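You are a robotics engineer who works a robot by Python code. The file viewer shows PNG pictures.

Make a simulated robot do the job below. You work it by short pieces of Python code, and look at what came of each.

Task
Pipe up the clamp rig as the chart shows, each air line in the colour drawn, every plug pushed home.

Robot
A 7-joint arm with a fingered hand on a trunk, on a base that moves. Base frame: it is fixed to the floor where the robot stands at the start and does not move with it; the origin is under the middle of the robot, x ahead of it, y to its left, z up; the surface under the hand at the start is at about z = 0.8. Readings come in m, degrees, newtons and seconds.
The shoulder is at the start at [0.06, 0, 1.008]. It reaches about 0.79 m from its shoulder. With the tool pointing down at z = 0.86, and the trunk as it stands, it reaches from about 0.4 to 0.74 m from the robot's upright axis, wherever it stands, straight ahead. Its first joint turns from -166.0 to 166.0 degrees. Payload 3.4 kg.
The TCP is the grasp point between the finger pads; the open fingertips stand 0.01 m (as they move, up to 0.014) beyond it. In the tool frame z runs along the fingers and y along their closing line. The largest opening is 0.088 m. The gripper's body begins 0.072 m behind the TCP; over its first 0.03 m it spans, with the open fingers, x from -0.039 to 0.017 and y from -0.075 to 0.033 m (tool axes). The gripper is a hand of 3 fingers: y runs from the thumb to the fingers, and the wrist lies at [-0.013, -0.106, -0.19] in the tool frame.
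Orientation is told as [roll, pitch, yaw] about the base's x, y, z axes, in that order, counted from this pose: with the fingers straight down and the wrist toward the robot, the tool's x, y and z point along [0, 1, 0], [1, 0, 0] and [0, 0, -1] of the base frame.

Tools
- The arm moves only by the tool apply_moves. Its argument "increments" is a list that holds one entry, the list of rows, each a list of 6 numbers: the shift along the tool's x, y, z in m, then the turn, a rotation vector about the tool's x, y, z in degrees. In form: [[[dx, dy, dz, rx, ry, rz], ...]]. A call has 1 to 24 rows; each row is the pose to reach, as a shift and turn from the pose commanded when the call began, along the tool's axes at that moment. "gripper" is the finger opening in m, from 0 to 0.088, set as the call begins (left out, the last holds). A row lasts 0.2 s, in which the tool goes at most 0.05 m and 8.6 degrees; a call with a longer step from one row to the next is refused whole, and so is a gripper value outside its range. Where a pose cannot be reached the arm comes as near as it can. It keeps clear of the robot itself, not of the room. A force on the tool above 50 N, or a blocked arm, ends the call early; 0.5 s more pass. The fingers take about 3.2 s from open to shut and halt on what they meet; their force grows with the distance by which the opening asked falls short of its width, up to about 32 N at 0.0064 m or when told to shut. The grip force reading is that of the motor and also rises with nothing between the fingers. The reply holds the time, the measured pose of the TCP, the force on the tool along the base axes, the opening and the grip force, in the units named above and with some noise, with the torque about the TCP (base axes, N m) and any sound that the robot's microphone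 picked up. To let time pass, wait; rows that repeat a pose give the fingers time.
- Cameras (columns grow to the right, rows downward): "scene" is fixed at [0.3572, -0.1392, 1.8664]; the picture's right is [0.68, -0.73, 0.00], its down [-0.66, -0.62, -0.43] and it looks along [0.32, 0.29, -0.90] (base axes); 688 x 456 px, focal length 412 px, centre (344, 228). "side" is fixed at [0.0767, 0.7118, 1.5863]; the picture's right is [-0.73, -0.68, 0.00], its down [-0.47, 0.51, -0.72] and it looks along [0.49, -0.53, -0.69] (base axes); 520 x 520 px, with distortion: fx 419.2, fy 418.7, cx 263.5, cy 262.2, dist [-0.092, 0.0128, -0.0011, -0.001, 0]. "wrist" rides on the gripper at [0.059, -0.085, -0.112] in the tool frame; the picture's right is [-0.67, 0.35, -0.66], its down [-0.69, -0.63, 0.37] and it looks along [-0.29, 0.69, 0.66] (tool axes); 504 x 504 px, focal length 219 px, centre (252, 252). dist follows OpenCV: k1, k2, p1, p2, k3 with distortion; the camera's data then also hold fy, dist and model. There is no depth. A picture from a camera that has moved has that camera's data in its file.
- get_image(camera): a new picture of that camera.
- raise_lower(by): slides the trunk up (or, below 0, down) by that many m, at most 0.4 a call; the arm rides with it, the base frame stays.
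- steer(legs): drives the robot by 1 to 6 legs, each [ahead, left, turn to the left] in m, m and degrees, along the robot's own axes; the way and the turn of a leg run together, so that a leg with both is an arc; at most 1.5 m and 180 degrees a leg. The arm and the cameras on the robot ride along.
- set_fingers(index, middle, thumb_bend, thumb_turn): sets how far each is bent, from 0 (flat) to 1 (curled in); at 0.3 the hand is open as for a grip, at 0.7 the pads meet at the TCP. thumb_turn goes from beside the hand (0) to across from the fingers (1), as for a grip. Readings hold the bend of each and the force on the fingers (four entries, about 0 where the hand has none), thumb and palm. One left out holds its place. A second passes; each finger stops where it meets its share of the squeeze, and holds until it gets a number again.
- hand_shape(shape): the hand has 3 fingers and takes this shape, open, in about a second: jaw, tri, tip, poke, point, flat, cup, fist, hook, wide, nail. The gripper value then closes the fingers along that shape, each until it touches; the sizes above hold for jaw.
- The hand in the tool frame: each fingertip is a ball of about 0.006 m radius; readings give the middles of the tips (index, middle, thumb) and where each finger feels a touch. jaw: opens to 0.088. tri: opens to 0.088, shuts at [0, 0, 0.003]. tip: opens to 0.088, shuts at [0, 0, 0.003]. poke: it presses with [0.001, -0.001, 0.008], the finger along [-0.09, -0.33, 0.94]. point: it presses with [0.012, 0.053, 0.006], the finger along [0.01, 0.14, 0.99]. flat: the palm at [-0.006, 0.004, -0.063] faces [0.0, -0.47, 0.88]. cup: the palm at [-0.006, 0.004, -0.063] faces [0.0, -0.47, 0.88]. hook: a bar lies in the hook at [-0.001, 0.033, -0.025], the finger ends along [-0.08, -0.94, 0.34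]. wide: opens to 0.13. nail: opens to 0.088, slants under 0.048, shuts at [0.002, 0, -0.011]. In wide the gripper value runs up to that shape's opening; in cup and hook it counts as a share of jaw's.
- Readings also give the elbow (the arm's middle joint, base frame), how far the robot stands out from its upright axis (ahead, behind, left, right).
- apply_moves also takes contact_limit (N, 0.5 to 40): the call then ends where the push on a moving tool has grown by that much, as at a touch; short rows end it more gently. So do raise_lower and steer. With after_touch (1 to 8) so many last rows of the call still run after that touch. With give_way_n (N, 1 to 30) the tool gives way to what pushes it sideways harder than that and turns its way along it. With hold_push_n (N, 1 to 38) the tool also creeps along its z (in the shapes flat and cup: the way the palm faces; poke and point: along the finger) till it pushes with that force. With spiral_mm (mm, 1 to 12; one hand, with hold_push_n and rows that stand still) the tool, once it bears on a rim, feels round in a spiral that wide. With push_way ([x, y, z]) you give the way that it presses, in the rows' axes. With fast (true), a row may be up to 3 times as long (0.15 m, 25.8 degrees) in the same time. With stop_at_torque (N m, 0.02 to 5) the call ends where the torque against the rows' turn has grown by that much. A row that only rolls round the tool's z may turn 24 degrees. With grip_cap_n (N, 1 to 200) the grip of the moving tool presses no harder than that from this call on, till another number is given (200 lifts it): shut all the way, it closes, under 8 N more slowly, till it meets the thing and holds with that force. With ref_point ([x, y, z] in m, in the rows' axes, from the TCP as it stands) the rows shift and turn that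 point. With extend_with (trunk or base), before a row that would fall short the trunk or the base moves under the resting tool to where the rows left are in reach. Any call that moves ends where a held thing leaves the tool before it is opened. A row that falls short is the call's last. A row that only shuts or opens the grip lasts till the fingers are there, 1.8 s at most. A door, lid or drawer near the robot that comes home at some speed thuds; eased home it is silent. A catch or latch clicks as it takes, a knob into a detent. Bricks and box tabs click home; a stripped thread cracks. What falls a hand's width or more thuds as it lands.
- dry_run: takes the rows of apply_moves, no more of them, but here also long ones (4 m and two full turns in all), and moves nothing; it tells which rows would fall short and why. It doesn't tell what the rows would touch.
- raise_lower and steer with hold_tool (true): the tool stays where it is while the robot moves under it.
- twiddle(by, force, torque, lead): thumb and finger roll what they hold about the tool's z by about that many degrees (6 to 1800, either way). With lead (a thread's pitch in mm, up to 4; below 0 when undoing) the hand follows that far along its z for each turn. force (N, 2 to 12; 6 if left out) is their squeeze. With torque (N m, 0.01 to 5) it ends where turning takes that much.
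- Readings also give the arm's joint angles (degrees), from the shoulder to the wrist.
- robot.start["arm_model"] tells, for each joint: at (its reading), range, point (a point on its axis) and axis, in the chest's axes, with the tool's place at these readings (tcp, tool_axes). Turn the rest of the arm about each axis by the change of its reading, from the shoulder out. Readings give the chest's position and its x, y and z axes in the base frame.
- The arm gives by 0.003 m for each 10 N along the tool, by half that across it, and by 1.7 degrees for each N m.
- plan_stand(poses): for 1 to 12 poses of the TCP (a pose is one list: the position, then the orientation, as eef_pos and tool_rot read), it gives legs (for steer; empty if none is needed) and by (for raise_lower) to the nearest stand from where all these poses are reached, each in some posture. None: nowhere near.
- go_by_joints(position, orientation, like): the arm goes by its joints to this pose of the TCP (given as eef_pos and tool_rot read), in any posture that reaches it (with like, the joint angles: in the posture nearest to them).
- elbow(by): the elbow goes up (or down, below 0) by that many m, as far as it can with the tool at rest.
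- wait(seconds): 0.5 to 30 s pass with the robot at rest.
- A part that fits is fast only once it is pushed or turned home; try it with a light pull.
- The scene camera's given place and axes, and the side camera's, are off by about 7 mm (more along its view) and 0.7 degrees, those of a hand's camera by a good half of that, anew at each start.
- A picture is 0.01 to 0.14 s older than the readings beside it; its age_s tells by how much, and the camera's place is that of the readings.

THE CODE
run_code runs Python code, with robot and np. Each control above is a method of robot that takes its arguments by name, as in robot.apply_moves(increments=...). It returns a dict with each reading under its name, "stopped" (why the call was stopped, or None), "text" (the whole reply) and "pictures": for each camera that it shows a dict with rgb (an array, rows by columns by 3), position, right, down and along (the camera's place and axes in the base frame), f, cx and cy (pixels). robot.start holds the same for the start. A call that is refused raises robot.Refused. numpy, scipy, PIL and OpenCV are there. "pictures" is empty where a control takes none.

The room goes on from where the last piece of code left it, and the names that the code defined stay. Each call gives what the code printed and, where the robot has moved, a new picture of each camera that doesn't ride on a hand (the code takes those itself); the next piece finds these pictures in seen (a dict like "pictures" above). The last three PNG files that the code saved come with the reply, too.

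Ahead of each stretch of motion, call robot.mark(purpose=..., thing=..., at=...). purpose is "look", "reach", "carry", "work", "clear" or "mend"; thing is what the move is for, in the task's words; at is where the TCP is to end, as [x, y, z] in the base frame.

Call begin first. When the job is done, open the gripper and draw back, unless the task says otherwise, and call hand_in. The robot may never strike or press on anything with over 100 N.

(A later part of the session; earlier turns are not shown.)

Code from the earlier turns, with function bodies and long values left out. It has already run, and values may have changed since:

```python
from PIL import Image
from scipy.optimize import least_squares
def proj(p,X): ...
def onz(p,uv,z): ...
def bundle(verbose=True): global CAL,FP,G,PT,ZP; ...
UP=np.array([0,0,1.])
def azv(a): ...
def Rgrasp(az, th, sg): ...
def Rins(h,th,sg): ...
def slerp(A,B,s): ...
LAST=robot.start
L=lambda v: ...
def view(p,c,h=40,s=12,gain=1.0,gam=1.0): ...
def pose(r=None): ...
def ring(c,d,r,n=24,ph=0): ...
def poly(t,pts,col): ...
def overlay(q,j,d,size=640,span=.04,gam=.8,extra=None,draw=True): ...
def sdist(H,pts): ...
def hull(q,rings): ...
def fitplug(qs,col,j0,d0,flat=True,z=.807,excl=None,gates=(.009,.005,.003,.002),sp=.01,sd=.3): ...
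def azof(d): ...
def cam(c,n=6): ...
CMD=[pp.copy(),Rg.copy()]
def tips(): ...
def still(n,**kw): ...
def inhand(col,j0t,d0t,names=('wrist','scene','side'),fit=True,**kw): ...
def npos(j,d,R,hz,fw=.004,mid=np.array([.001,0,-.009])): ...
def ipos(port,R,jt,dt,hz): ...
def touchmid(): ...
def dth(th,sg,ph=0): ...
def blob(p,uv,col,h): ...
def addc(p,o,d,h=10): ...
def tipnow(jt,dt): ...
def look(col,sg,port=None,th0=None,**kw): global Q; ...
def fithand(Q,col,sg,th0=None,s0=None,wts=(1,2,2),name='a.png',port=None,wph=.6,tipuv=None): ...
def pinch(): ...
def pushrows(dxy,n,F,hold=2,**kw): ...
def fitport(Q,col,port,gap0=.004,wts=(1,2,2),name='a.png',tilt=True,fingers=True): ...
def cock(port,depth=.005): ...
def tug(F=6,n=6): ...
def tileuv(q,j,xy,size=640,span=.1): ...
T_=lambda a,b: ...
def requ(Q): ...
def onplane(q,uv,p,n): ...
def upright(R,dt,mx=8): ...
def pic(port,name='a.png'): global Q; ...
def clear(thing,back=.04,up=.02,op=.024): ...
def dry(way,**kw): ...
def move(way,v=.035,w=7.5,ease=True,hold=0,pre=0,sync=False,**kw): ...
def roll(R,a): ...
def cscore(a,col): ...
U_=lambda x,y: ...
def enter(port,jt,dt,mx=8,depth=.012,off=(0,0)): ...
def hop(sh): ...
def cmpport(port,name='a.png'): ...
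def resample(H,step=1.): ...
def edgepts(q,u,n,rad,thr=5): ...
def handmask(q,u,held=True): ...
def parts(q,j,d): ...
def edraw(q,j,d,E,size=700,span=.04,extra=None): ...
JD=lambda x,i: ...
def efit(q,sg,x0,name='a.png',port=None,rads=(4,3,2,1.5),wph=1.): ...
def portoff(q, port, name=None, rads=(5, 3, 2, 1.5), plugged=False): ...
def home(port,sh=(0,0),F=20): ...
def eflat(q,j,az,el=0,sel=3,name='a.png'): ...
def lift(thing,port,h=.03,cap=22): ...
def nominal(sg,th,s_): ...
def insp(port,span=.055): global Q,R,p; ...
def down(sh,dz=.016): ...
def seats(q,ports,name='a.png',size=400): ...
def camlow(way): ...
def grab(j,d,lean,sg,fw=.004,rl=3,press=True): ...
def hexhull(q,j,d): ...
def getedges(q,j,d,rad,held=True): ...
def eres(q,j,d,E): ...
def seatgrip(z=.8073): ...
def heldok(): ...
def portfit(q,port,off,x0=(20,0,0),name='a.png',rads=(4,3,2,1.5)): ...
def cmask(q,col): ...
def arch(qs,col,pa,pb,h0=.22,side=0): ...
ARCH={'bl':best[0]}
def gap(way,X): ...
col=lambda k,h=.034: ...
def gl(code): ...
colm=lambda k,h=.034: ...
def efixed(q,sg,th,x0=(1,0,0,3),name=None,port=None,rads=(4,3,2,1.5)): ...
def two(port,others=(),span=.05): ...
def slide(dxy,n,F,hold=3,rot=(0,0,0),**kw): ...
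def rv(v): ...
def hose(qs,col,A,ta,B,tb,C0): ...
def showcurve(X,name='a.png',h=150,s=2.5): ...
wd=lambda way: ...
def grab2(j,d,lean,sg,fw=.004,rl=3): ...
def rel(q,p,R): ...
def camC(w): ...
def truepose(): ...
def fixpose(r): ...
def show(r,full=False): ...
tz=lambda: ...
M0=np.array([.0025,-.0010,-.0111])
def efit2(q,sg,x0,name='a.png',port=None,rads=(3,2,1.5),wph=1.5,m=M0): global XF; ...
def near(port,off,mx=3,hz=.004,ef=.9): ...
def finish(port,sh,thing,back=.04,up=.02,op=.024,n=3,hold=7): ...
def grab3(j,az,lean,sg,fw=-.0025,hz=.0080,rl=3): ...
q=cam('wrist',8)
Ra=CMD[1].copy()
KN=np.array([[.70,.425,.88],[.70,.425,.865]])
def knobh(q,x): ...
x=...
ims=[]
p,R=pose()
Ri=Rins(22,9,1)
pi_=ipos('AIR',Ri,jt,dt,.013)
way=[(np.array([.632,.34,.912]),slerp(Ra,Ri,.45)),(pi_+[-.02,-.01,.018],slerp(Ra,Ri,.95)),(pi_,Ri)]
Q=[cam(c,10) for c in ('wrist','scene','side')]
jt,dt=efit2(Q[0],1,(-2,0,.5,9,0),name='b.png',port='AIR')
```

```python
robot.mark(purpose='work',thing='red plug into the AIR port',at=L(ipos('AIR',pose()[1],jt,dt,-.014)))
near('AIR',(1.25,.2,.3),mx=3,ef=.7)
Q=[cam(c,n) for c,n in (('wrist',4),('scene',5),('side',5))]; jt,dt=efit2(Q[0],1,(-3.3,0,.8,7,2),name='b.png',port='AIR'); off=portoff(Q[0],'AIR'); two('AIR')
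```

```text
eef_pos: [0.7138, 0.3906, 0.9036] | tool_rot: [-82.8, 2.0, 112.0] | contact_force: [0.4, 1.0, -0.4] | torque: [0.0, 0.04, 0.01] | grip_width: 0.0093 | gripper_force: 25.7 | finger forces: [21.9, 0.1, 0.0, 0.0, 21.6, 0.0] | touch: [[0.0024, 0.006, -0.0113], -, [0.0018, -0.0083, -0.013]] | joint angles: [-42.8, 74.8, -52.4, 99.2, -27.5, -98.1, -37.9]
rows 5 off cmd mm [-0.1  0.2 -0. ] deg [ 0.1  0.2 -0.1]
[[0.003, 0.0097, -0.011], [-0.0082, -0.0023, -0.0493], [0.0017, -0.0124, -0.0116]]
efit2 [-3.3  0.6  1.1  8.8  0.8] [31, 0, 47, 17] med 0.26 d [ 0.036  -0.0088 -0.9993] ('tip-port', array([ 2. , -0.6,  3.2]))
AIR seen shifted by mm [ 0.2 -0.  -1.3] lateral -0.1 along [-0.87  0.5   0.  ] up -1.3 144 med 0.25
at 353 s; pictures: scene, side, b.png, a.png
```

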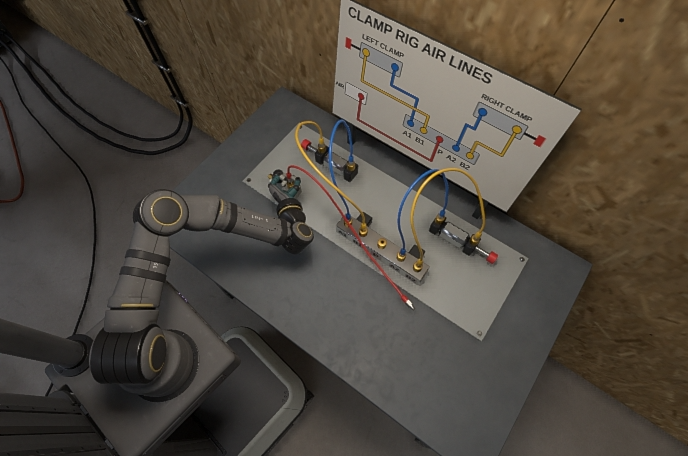

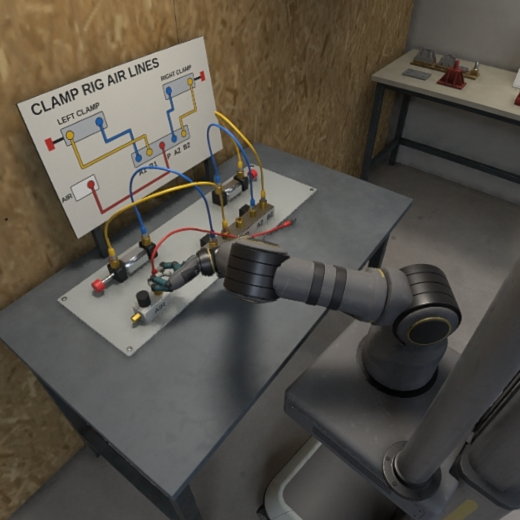

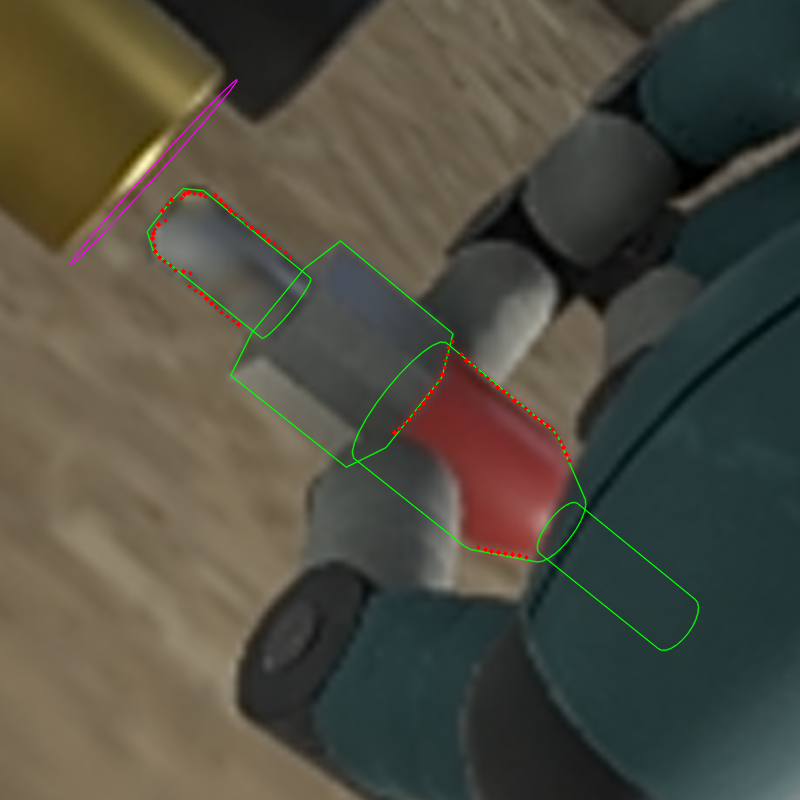

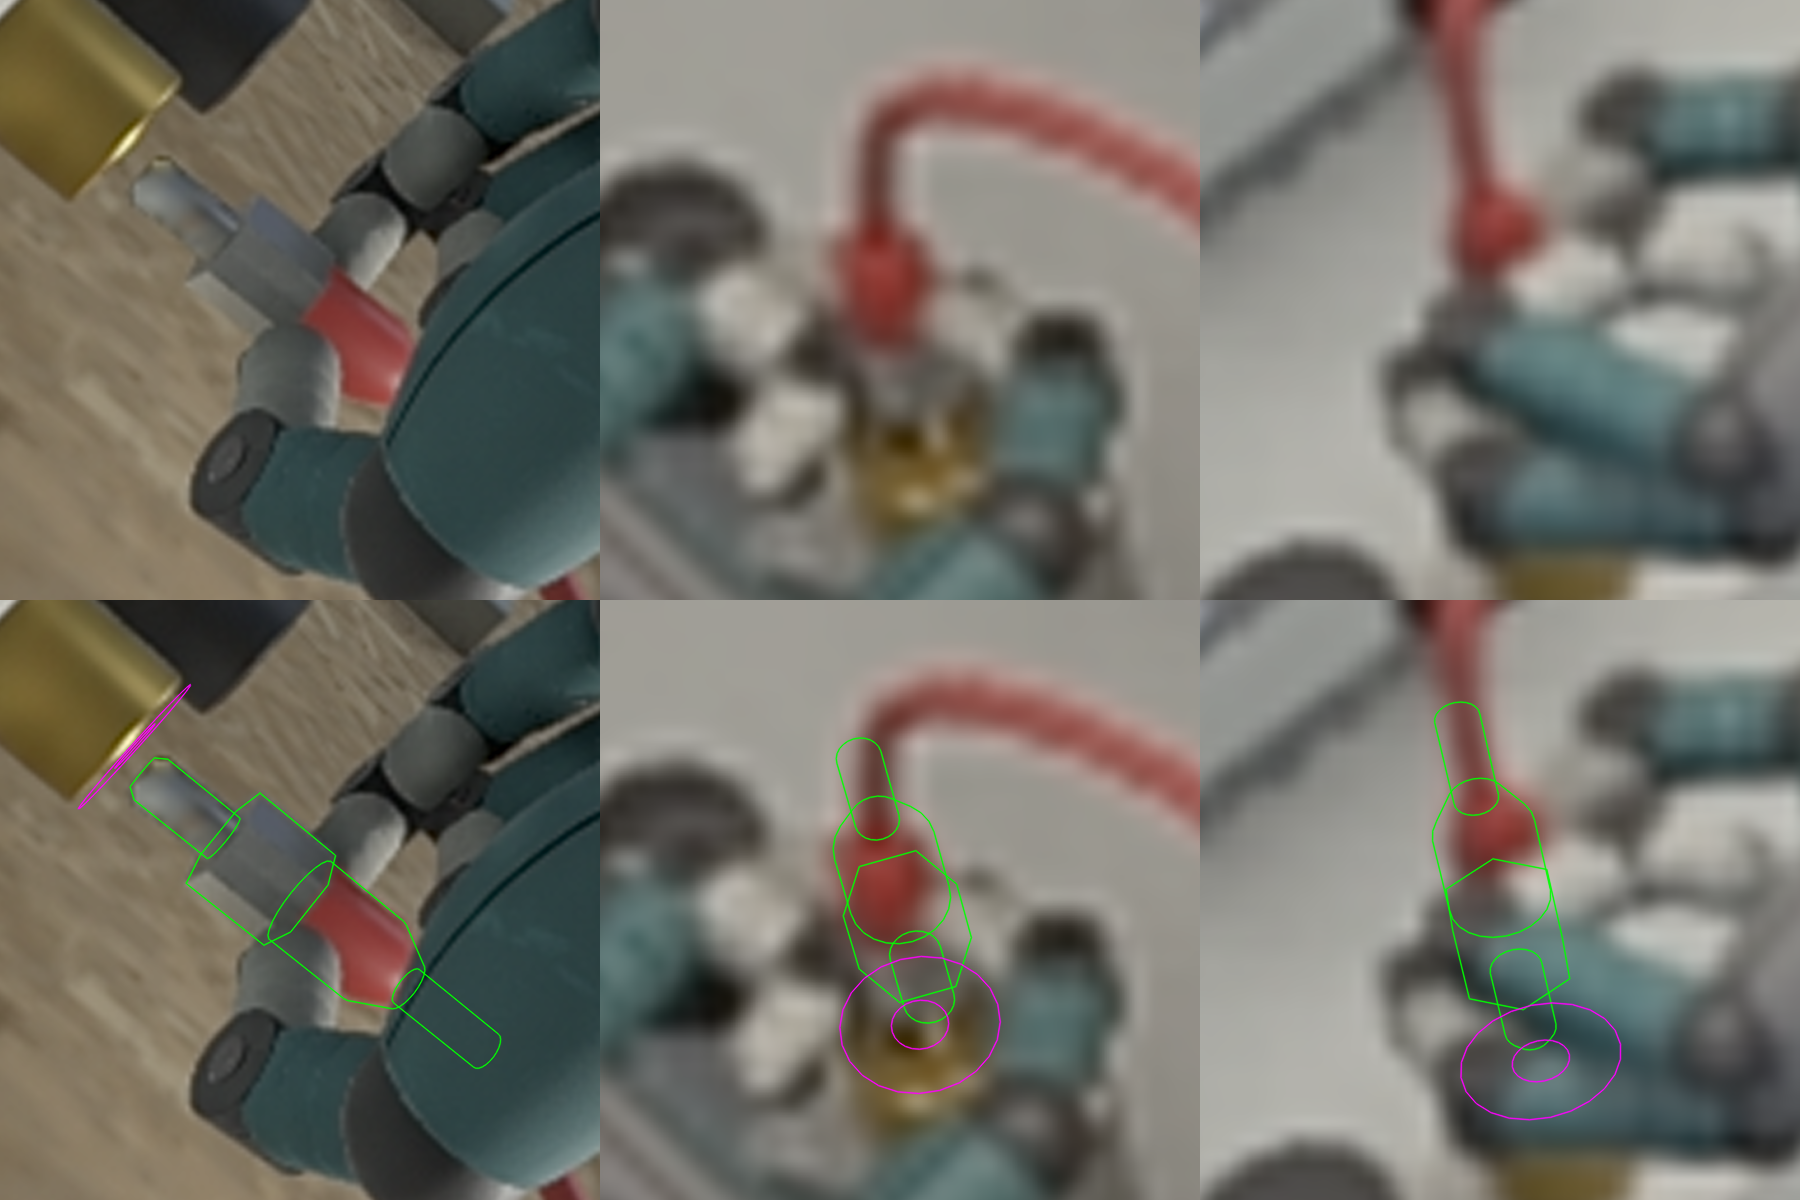

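```python
c,Rc=CMD; sh=np.array([-1.4,1.3,0])*1e-3
move([(c+sh-UP*.002,Rc),(c+sh-UP*.015,Rc)],v=.0016,ease=False,contact_limit=4.5)
Q=[cam(c,n) for c,n in (('wrist',4),('scene',4),('side',4))]; jt,dt=efit2(Q[0],1,(-3.3,0,.8,8,1),name='b.png',port='AIR'); off=portoff(Q[0],'AIR',plugged=True)
```

```text
eef_pos: [0.7139, 0.3924, 0.8959] | tool_rot: [-82.8, 2.0, 112.0] | contact_force: [-0.2, 0.8, 0.3] | torque: [0.04, 0.01, 0.0] | grip_width: 0.0093 | gripper_force: 25.6 | finger forces: [22.2, 0.1, 0.0, 0.0, 22.1, 0.1] | touch: [[0.0027, 0.0065, -0.0106], -, [0.0028, -0.0074, -0.013]] | joint angles: [-42.5, 75.8, -51.5, 98.5, -27.0, -97.9, -38.7] | stopped in row 9: the force on the tool changed by as much as was asked; the commanded pose now lies on the ro
rows 10 off cmd mm [0. 0. 0.] deg [0. 0. 0.]
efit2 [ -1.1   0.   -0.2  -9.5 -12.5] [23, 0, 38, 4] med 0.15 d [-0.1672 -0.3365 -0.9267] ('tip-port', array([-4.6, -9.7, -1.9]))
AIR seen shifted by mm [ 1.1 -0.4 -2.1] lateral -1.2 along [-0.87  0.5   0.  ] up -2.2 111 med 0.26
at 355 s; pictures: scene, side, b.png
```

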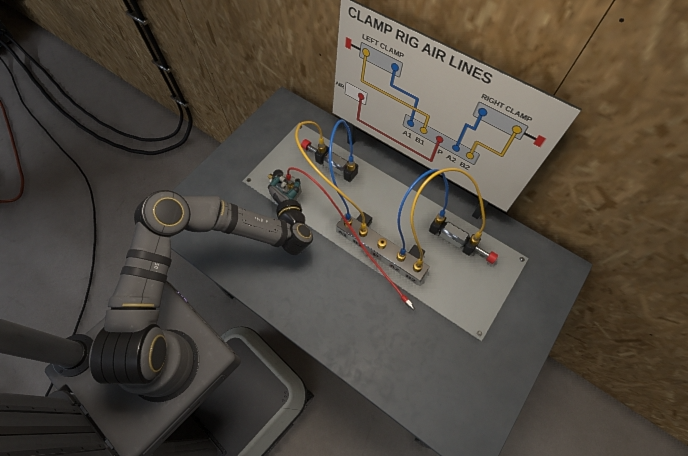

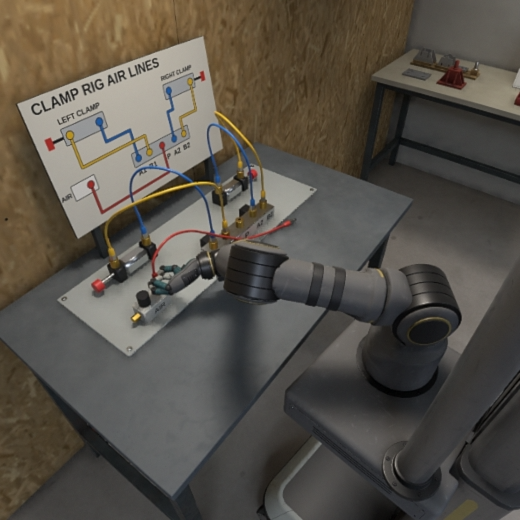

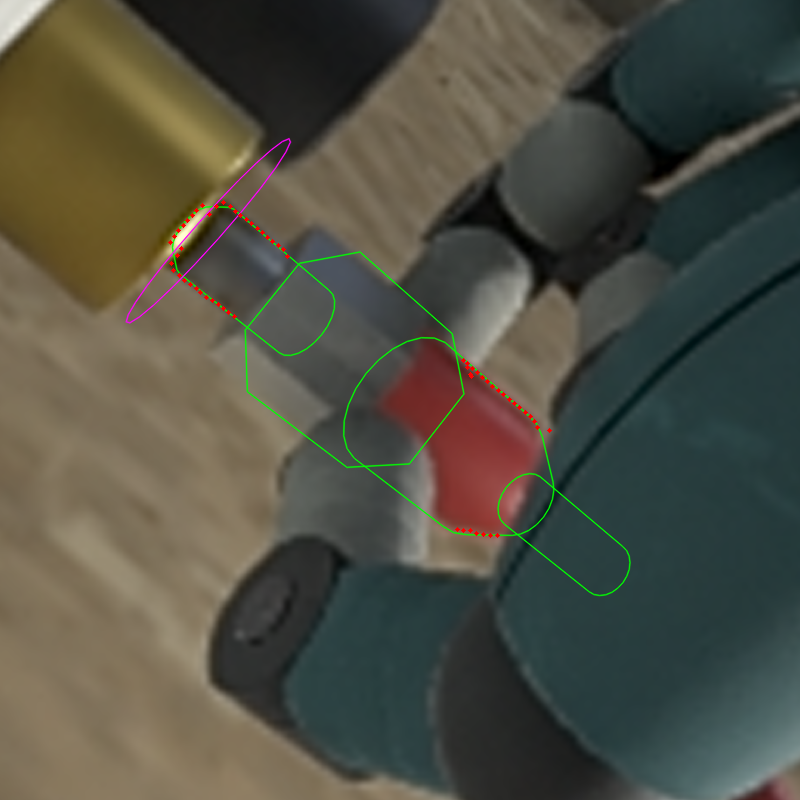

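```python
ok=finish('AIR',(.85,-2.1),'red plug in the AIR port',back=.035,up=.022,op=.021,n=5,hold=6); print(ok)
Q=[cam(c,n) for c,n in (('wrist',4),('scene',6),('side',6))]
Image.fromarray(np.hstack([overlay(q,PT['AIR']+UP*.014,-UP,600,span=.04,gam=.7,draw=False) for q in Q])).save('b.png')
```

```text
eef_pos: [0.7147, 0.3919, 0.8834] | tool_rot: [-83.3, 1.8, 111.8] | contact_force: [0.4, 1.2, 17.2] | mean force: [0.56, 2.28, 14.31] | torque: [0.01, 0.2, -0.02] | grip_width: 0.008 | gripper_force: 31.9 | finger forces: [29.4, 0.0, 0.1, 0.0, 27.7, 0.0] | touch: [[0.002, 0.0069, -0.0095], -, [0.0006, -0.0066, -0.0122]] | joint angles: [-41.3, 77.8, -50.1, 96.7, -26.0, -98.0, -39.7] | heard: snap
pinch-port [-0.4 -1.9 15. ] [[0.003, 0.0097, -0.011], [-0.0082, -0.0023, -0.0493], [0.0014, -0.0112, -0.0123]]
socket moment [ 0.024  0.048 -0.004] move top toward [ 0.048 -0.024  0.   ]
eef_pos: [0.7151, 0.3918, 0.8887] | tool_rot: [-83.0, 2.1, 111.9] | contact_force: [1.1, 1.0, -6.5] | mean force: [0.54, 0.84, -2.85] | torque: [0.01, -0.11, 0.01] | grip_width: 0.0074 | gripper_force: 32.0 | finger forces: [27.7, 0.1, 0.0, 0.1, 26.9, 0.1] | touch: [[0.0024, 0.0058, -0.0104], -, [0.0051, -0.0087, -0.0109]] | joint angles: [-41.7, 76.6, -50.6, 97.8, -26.7, -98.0, -39.6]
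pinch rose mm 2.4083902221581077
eef_pos: [0.6816, 0.3779, 0.9114] | tool_rot: [-83.1, 2.2, 111.9] | contact_force: [-1.2, 0.5, 0.8] | torque: [-0.05, 0.02, 0.03] | grip_width: 0.0217 | gripper_force: 0.0 | finger forces: [0.0, 0.1, 0.0, 0.0, 0.1, 0.0] | joint angles: [-45.0, 71.8, -53.1, 108.6, -29.1, -103.2, -41.2]
rows 6 off cmd mm [0.3 0.7 1.1] deg [-0.   0.1 -0. ]
True
at 362 s; pictures: scene, side, b.png
```

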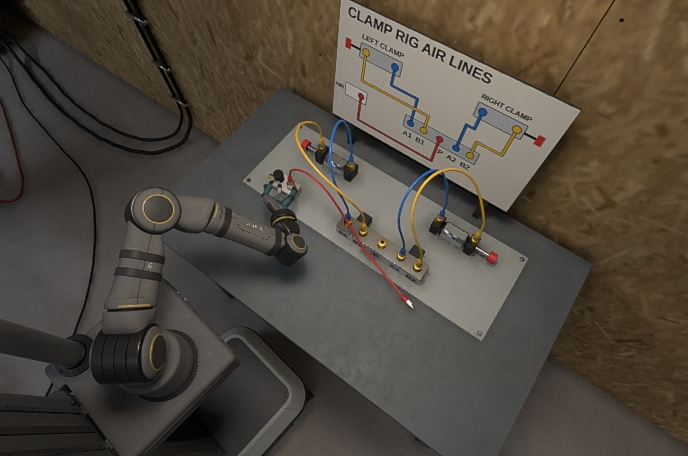

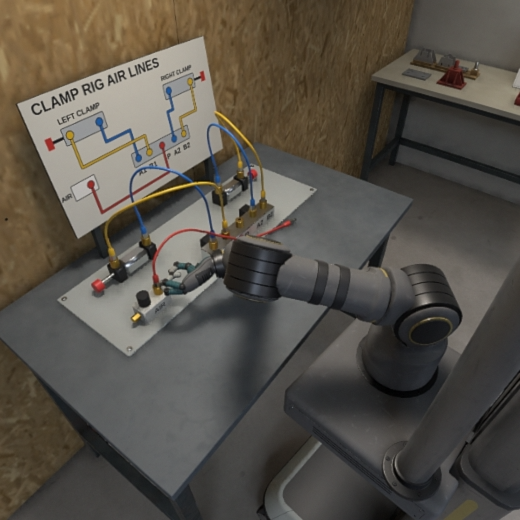

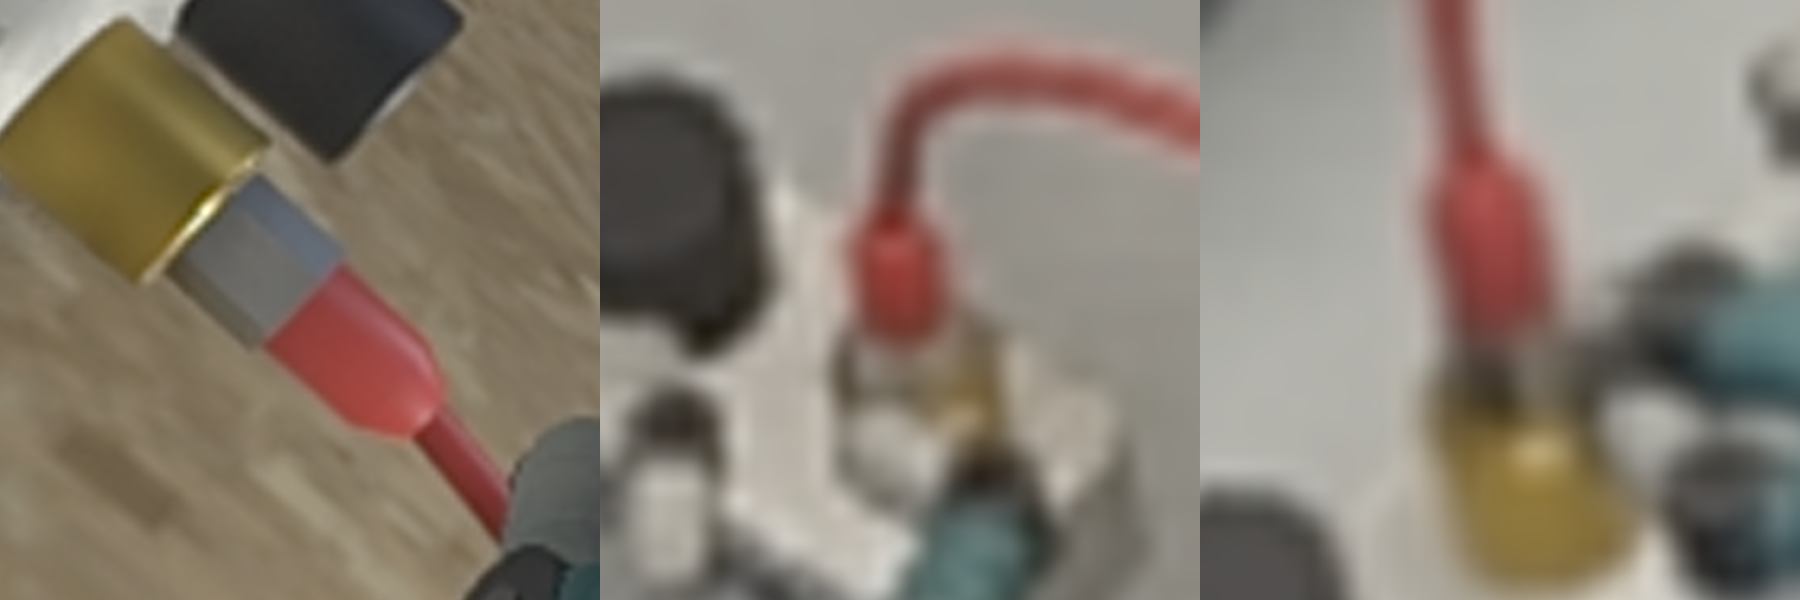

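```python
Q=[cam(c,n) for c,n in (('wrist',4),('scene',10),('side',10))]
jR,dR=fitplug(Q[1:],'R',onz(Q[1],(408,302),.8075),azv(-95),z=.8075)
j3,d3=fitplug(Q[1:],'R',jR,dR,flat=False)
Image.fromarray(np.hstack([overlay(q,jR,dR,700,span=.08) for q in Q[1:]])).save('b.png')
RH=hose(Q[1:],'R',PT['AIR']+UP*.034,UP,jR-dR*.02,-dR,[[.70,.37,.97],[.695,.29,.95],[.685,.17,.86],[.675,.05,.81]]); print(RH[::8]); showcurve(RH,h=100,s=3.5)
print(onz(Q[1],(482,338.5),.806),onz(Q[1],(242,180.5),.806))
```

```text
fit [ 0.6789 -0.0595  0.8075] az -101.7 el 0.0 n [34, 32] rms 0.23
fit [ 0.6785 -0.0597  0.8084] az -103.3 el 3.5 n [34, 33] rms 0.23
[[ 0.7043  0.3878  0.9022]
 [ 0.7076  0.3822  0.9284]
 [ 0.7139  0.3638  0.9509]
 [ 0.7181  0.3311  0.9655]
 [ 0.7194  0.2888  0.9652]
 [ 0.7186  0.2443  0.9419]
 [ 0.7153  0.1984  0.9018]
 [ 0.7084  0.1456  0.8632]
 [ 0.6986  0.0871  0.8367]
 [ 0.6908  0.0347  0.8202]
 [ 0.6875 -0.0037  0.8109]
 [ 0.6838 -0.0359  0.8075]]
[ 0.7331 -0.2578  0.806 ] [0.6329 0.5329 0.806 ]
at 362 s; pictures: b.png, a.png
```

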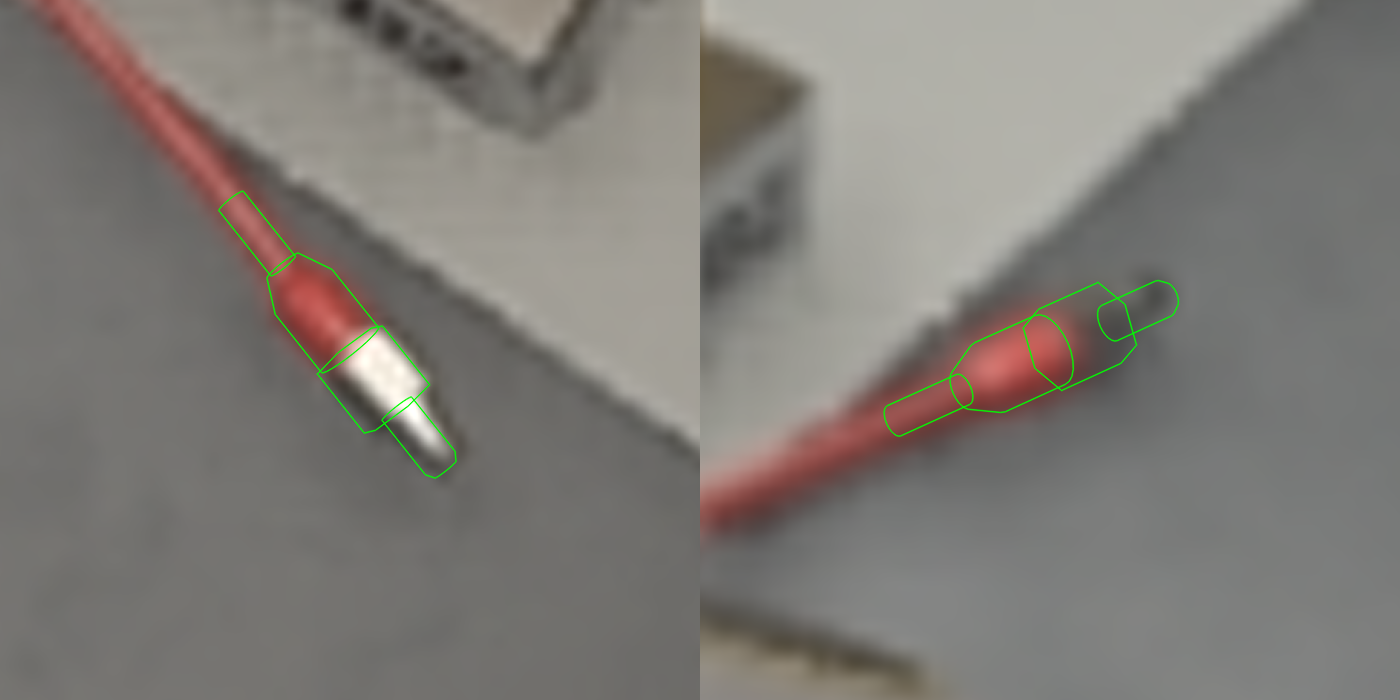

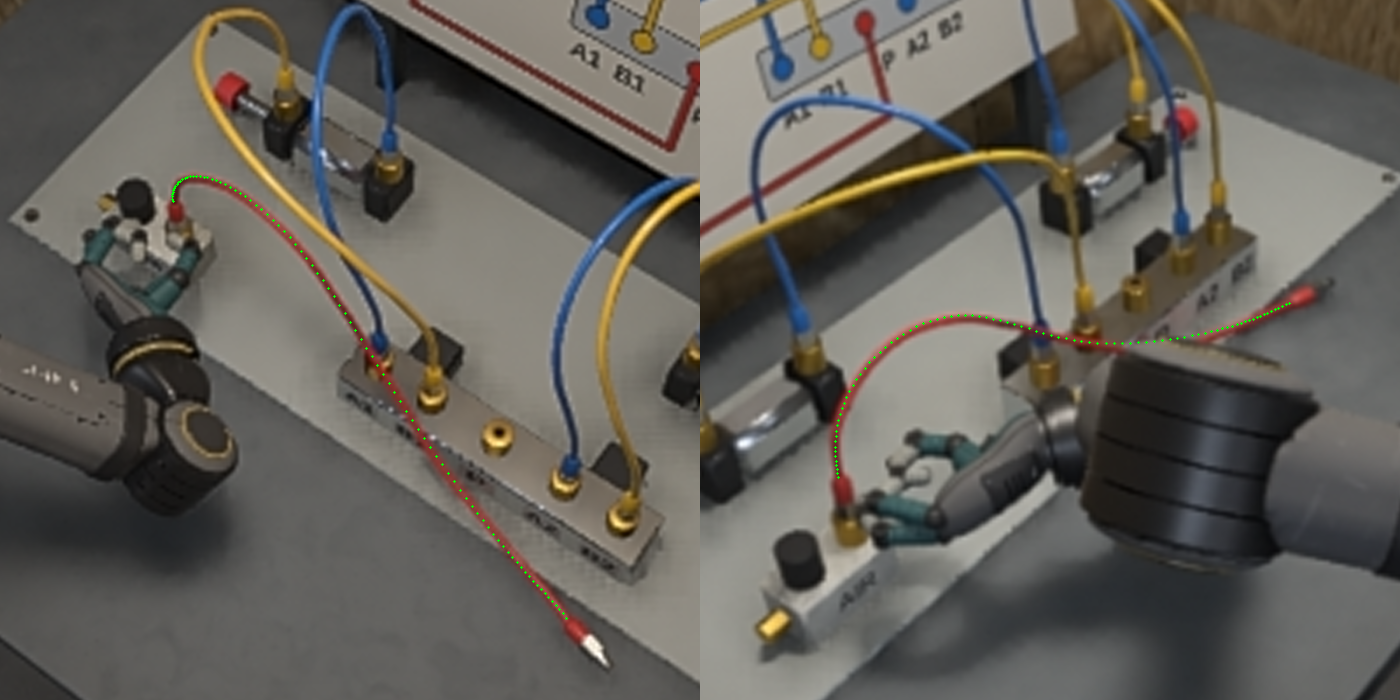

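```python
Ra=CMD[1].copy(); Rg=roll(Rgrasp(azof(dR),12,-1),7); ph=npos(jR,dR,Rg,.021,fw=-.002,mid=M0); print(Rg)
way=[(np.array([.63,.27,.92]),slerp(Ra,Rg,.28)),(np.array([.645,.07,.885]),slerp(Ra,Rg,.78)),(ph+[-.004,.01,.025],slerp(Ra,Rg,.98)),(ph,Rg)]
MANI=np.array([PT['A1']+(PT['B2']-PT['A1'])*a+[-.02,0,-.022] for a in np.linspace(-.1,1.12,30)])
G_=[gap(way,X) for X in (ARCH['bl'],ARCH['yl'],RH[:65],MANI,colm('B2',.15),colm('A2',.15))]; print([g.min() for g in G_],camlow(way),min(wd(way)),dry(way))
if min(g.min() for g in G_)>12:
    robot.mark(purpose='reach',thing='free plug of the red air line',at=L(npos(jR,dR,Rg,.008,fw=-.002,mid=M0)))
    move(way,gripper=.018); print(tips(),LAST['elbow'])
    Q=[cam(c,6) for c in ('wrist','scene','side')]
    j1,d1=eflat(Q[0],jR,azof(dR))
    Image.fromarray(np.hstack([overlay(q,j1,d1,600,span=.07,gam=.7) for q in Q])).save('b.png')
```

```text
[[ 0.223   0.972   0.0746]
 [ 0.9527 -0.2011 -0.2278]
 [-0.2064  0.1219 -0.9709]]
[np.float64(77.0), np.float64(72.0), np.float64(30.0), np.float64(20.0), np.float64(45.0), np.float64(57.0)] 0.870633230085629 0.28 True
eef_pos: [0.6843, -0.0638, 0.8085] | tool_rot: [-11.8, -7.0, -11.2] | contact_force: [0.5, -1.5, -0.4] | torque: [0.01, 0.03, 0.02] | grip_width: 0.018 | gripper_force: 0.1 | finger forces: [0.0, 0.1, 0.0, 0.0, 0.0, 0.0] | joint angles: [6.8, 61.6, -33.9, 86.7, -58.6, -23.9, 61.5]
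rows 21 off cmd mm [ 2.4 -0.4 -1.6] deg [0.3 0.  0.5]
[[ 0.697  -0.0617  0.8203]
 [ 0.675  -0.0613  0.8497]
 [ 0.6662 -0.0549  0.8186]] [0.4183, 0.1787, 1.184]
eflat [677.8 -59.2 -97.8  -1.5] [64, 13, 9, 8] med 0.15
at 367 s; pictures: scene, side, a.png, b.png
```

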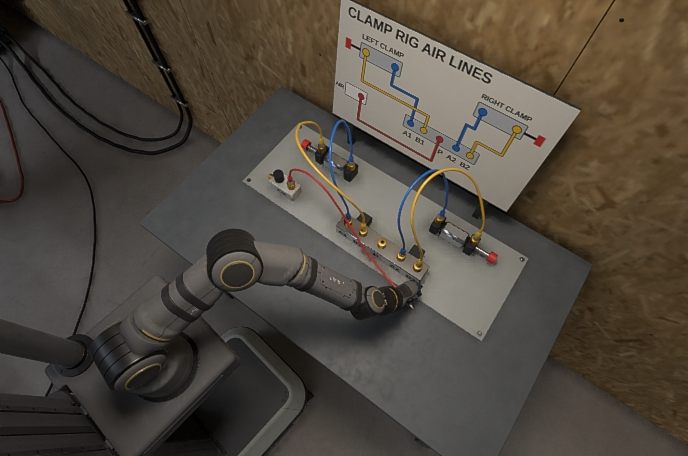

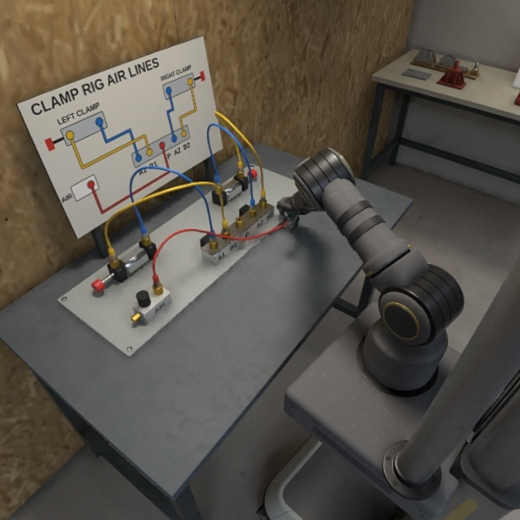

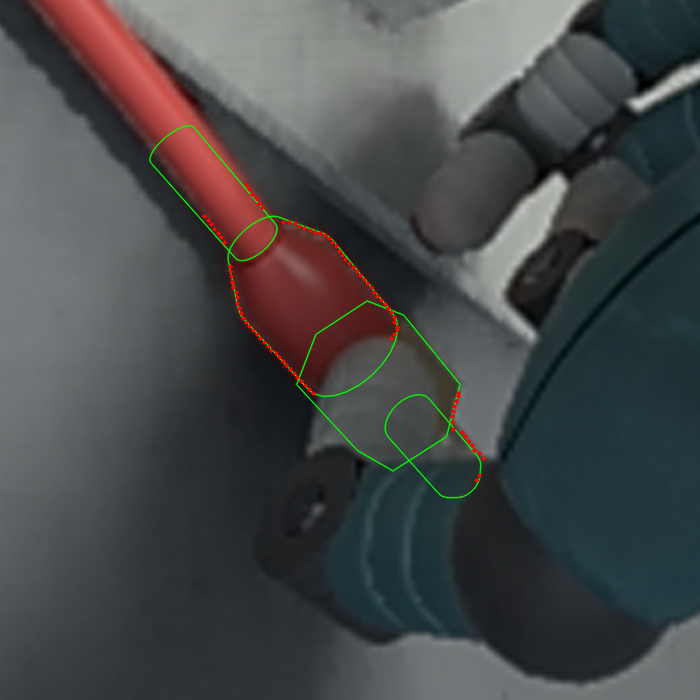

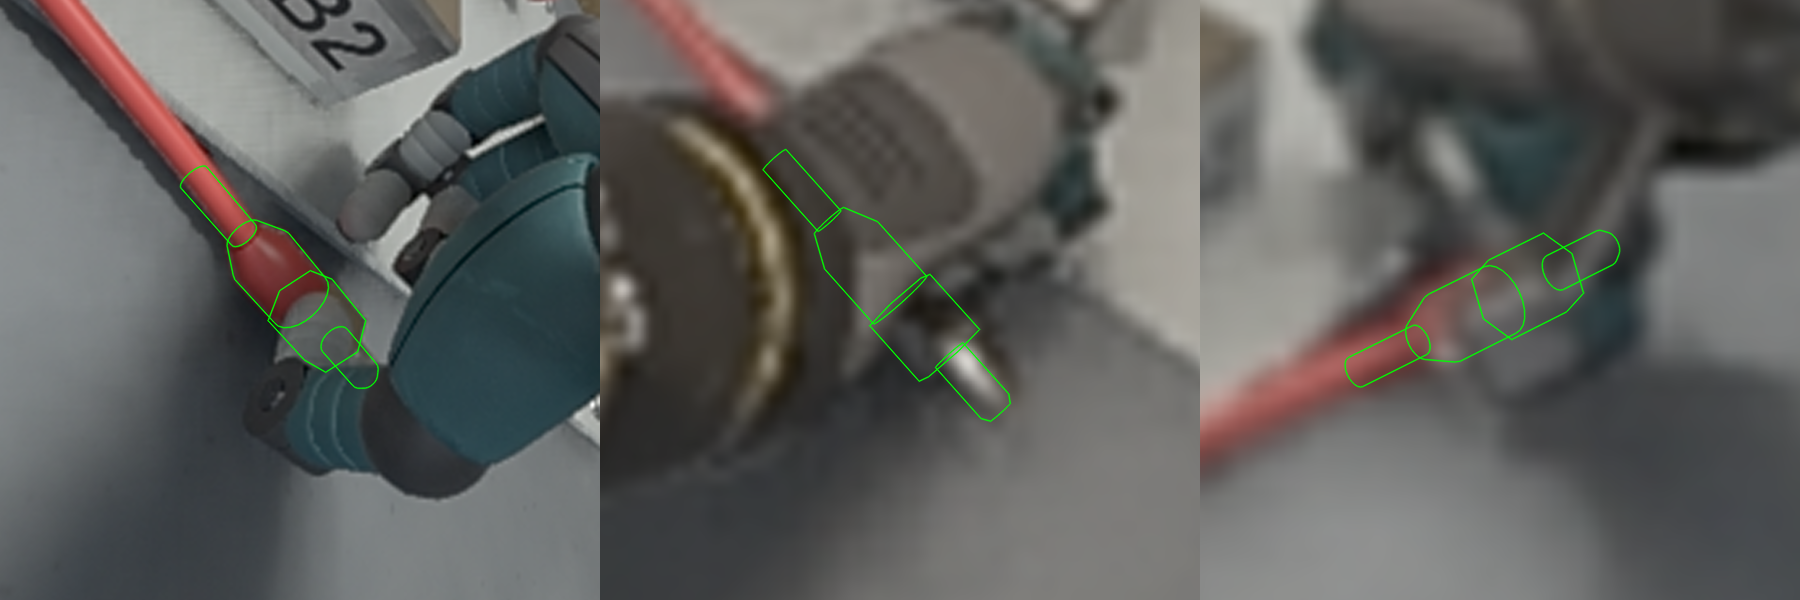

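```python
e=pose()[0]-CMD[0]; Rg=roll(Rgrasp(-99.5,12,-1),6.5); pe=npos(np.r_[j1[:2],.8075],azv(-99),Rg,.0076,fw=-.002,mid=M0+[0,.0008,0])-e*.85
move([(pe+UP*.008,Rg),(pe,Rg)],v=.003,w=3,contact_limit=3); print(pose()[0]+pose()[1]@M0,tips())
if (pose()[0]+pose()[1]@M0)[2]<.8092:
    r=still(1,gripper=0.0,grip_cap_n=7); print(LAST['fingertips'],'touch',tz(),pose()[0]+pose()[1]@M0)
q=cam('wrist',6); jt,dt=efit2(q,-1,(-2,0,1,12,0),wph=3)
```

```text
eef_pos: [0.6793, -0.0632, 0.7972] | tool_rot: [-11.9, -6.4, -9.2] | contact_force: [-0.2, -0.8, 0.8] | torque: [0.0, 0.02, -0.02] | grip_width: 0.018 | gripper_force: 0.0 | finger forces: [0.1, 0.1, 0.0, 0.0, 0.9, 0.0] | touch: [-, -, [0.0061, -0.0184, -0.0059]] | joint angles: [7.6, 63.1, -33.8, 86.4, -58.3, -26.0, 59.2]
rows 7 off cmd mm [ 3.6  0.3 -1.1] deg [0.2 0.2 0.6]
[ 0.6789 -0.0566  0.8078] [[ 0.6943 -0.0596  0.8085]
 [ 0.6727 -0.0601  0.8382]
 [ 0.6632 -0.0541  0.8072]]
eef_pos: [0.6795, -0.0632, 0.7969] | tool_rot: [-11.9, -6.4, -9.2] | contact_force: [0.1, -0.5, 0.6] | mean force: [-0.12, -0.15, 0.97] | torque: [-0.01, 0.01, -0.01] | grip_width: 0.0124 | gripper_force: 6.9 | finger forces: [5.2, 0.0, 0.0, 0.1, 5.2, 0.0] | touch: [[0.0026, 0.0072, -0.0099], -, [0.0021, -0.0087, -0.0122]] | joint angles: [7.6, 63.1, -33.8, 86.4, -58.2, -26.0, 59.2]
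[[0.0031, 0.0109, -0.0112], [-0.0072, -0.0026, -0.0453], [0.0022, -0.0123, -0.0116]] touch -11.05 [ 0.679  -0.0566  0.8076]
efit2 [-2.   0.1  0.7 12.8  1.6] [67, 14, 0, 6] med 0.10 d [-0.1269 -0.9918 -0.0132]
at 370 s; pictures: scene, side, a.png
```

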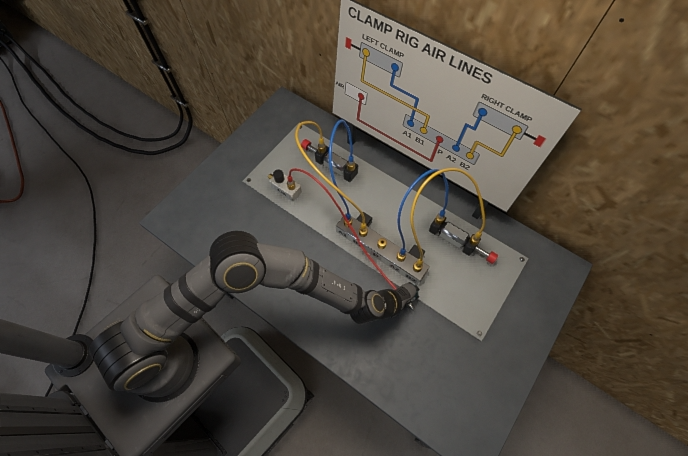

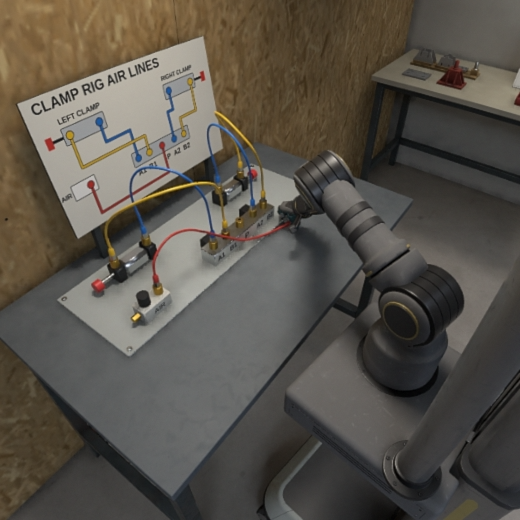

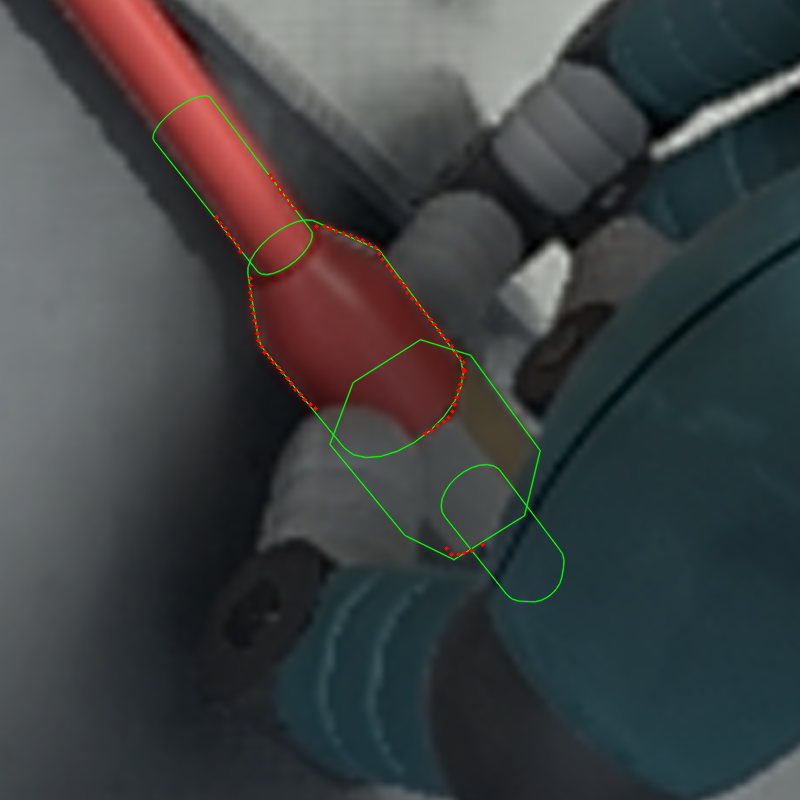

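```python
robot.mark(purpose='carry',thing='red plug to port P',at=L(PT['P']+[.01,.002,.04]))
CMD[:]=pose()
move([(CMD[0]+[-.003,.005,.03],CMD[1])],v=.009,grip_cap_n=26,gripper=0.0,pre=1); print(LAST['fingertips'],tz())
q=cam('wrist',3); jt,dt=efit2(q,-1,(-2,0,1,11,0),wph=3,name='b.png')
good=LAST['gripper_force']>22 and LAST['grip_width']>.006 and -12.3<tz()<-8 and XF[3]>6
Ra=CMD[1].copy(); Ri=Rins(7,11,-1); dn=dth(11,-1,0); pi_=ipos('P',Ri,jt,dn,.015)
way=[(np.array([.668,-.035,.90]),slerp(Ra,Ri,.38)),(np.array([.70,.05,.938]),slerp(Ra,Ri,.9)),(pi_,Ri)]
G_=[gap(way,X).min() for X in (ARCH['bl'],ARCH['yl'],colm('B1'),colm('B2',.15),colm('A2',.15))]; print(G_,good)
if good and min(G_)>10:
    move(way,v=.025,w=6.5); print(LAST['fingertips'],tz())
    Q=[cam(c,n) for c,n in (('wrist',4),('scene',4),('side',4))]; jt,dt=efit2(Q[0],-1,(-2,0,1,11,0),name='c.png',port='P',wph=3); two('P',['B1','A2'])
```

```text
eef_pos: [0.6762, -0.0567, 0.826] | tool_rot: [-11.9, -6.4, -9.1] | contact_force: [-0.2, -0.4, -0.3] | torque: [0.0, 0.0, -0.02] | grip_width: 0.0094 | gripper_force: 25.8 | finger forces: [21.7, 0.0, 0.0, 0.0, 21.1, 0.0] | touch: [[0.002, 0.0065, -0.0096], -, [-0.0003, -0.0072, -0.0123]] | joint angles: [6.7, 57.3, -33.8, 90.2, -63.2, -25.0, 61.7]
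rows 7 off cmd mm [-1.1 -0.2  0.3] deg [-0.1 -0.1 -0.1]
[[0.0021, 0.0101, -0.0113], [-0.0072, -0.0019, -0.0485], [0.0016, -0.0109, -0.0124]] -10.95
efit2 [-2.7  0.5 -0.3  7.1 -1.3] [62, 15, 0, 4] med 0.20 d [-0.1876 -0.9789  0.0807] 
[np.float64(69.0), np.float64(26.0), np.float64(27.0), np.float64(49.0), np.float64(24.0)] True
eef_pos: [0.7497, 0.0822, 0.91] | tool_rot: [79.4, -0.3, -83.4] | contact_force: [0.0, 0.1, -0.4] | torque: [-0.03, 0.02, -0.02] | grip_width: 0.0093 | gripper_force: 26.4 | finger forces: [22.3, 0.0, 0.0, 0.0, 21.1, 0.0] | touch: [[0.0028, 0.0073, -0.0098], -, [0.0012, -0.0072, -0.0124]] | joint angles: [3.0, 54.4, -7.1, 104.6, 26.0, -60.0, 79.5]
rows 20 off cmd mm [-1.2 -0.3  0.4] deg [-0.1 -0.5 -0.3]
[[0.003, 0.0102, -0.0113], [-0.0072, -0.0019, -0.0485], [0.0021, -0.0117, -0.0124]] -11.099999999999998
efit2 [-2.2  0.2  0.2  9.  -0. ] [65, 14, 0, 0] med 0.22 d [-0.0259 -0.0058 -0.9996] ('tip-port', array([-1.3, -0.1, 15.8]))
at 376 s; pictures: scene, side, b.png, c.png, a.png
```

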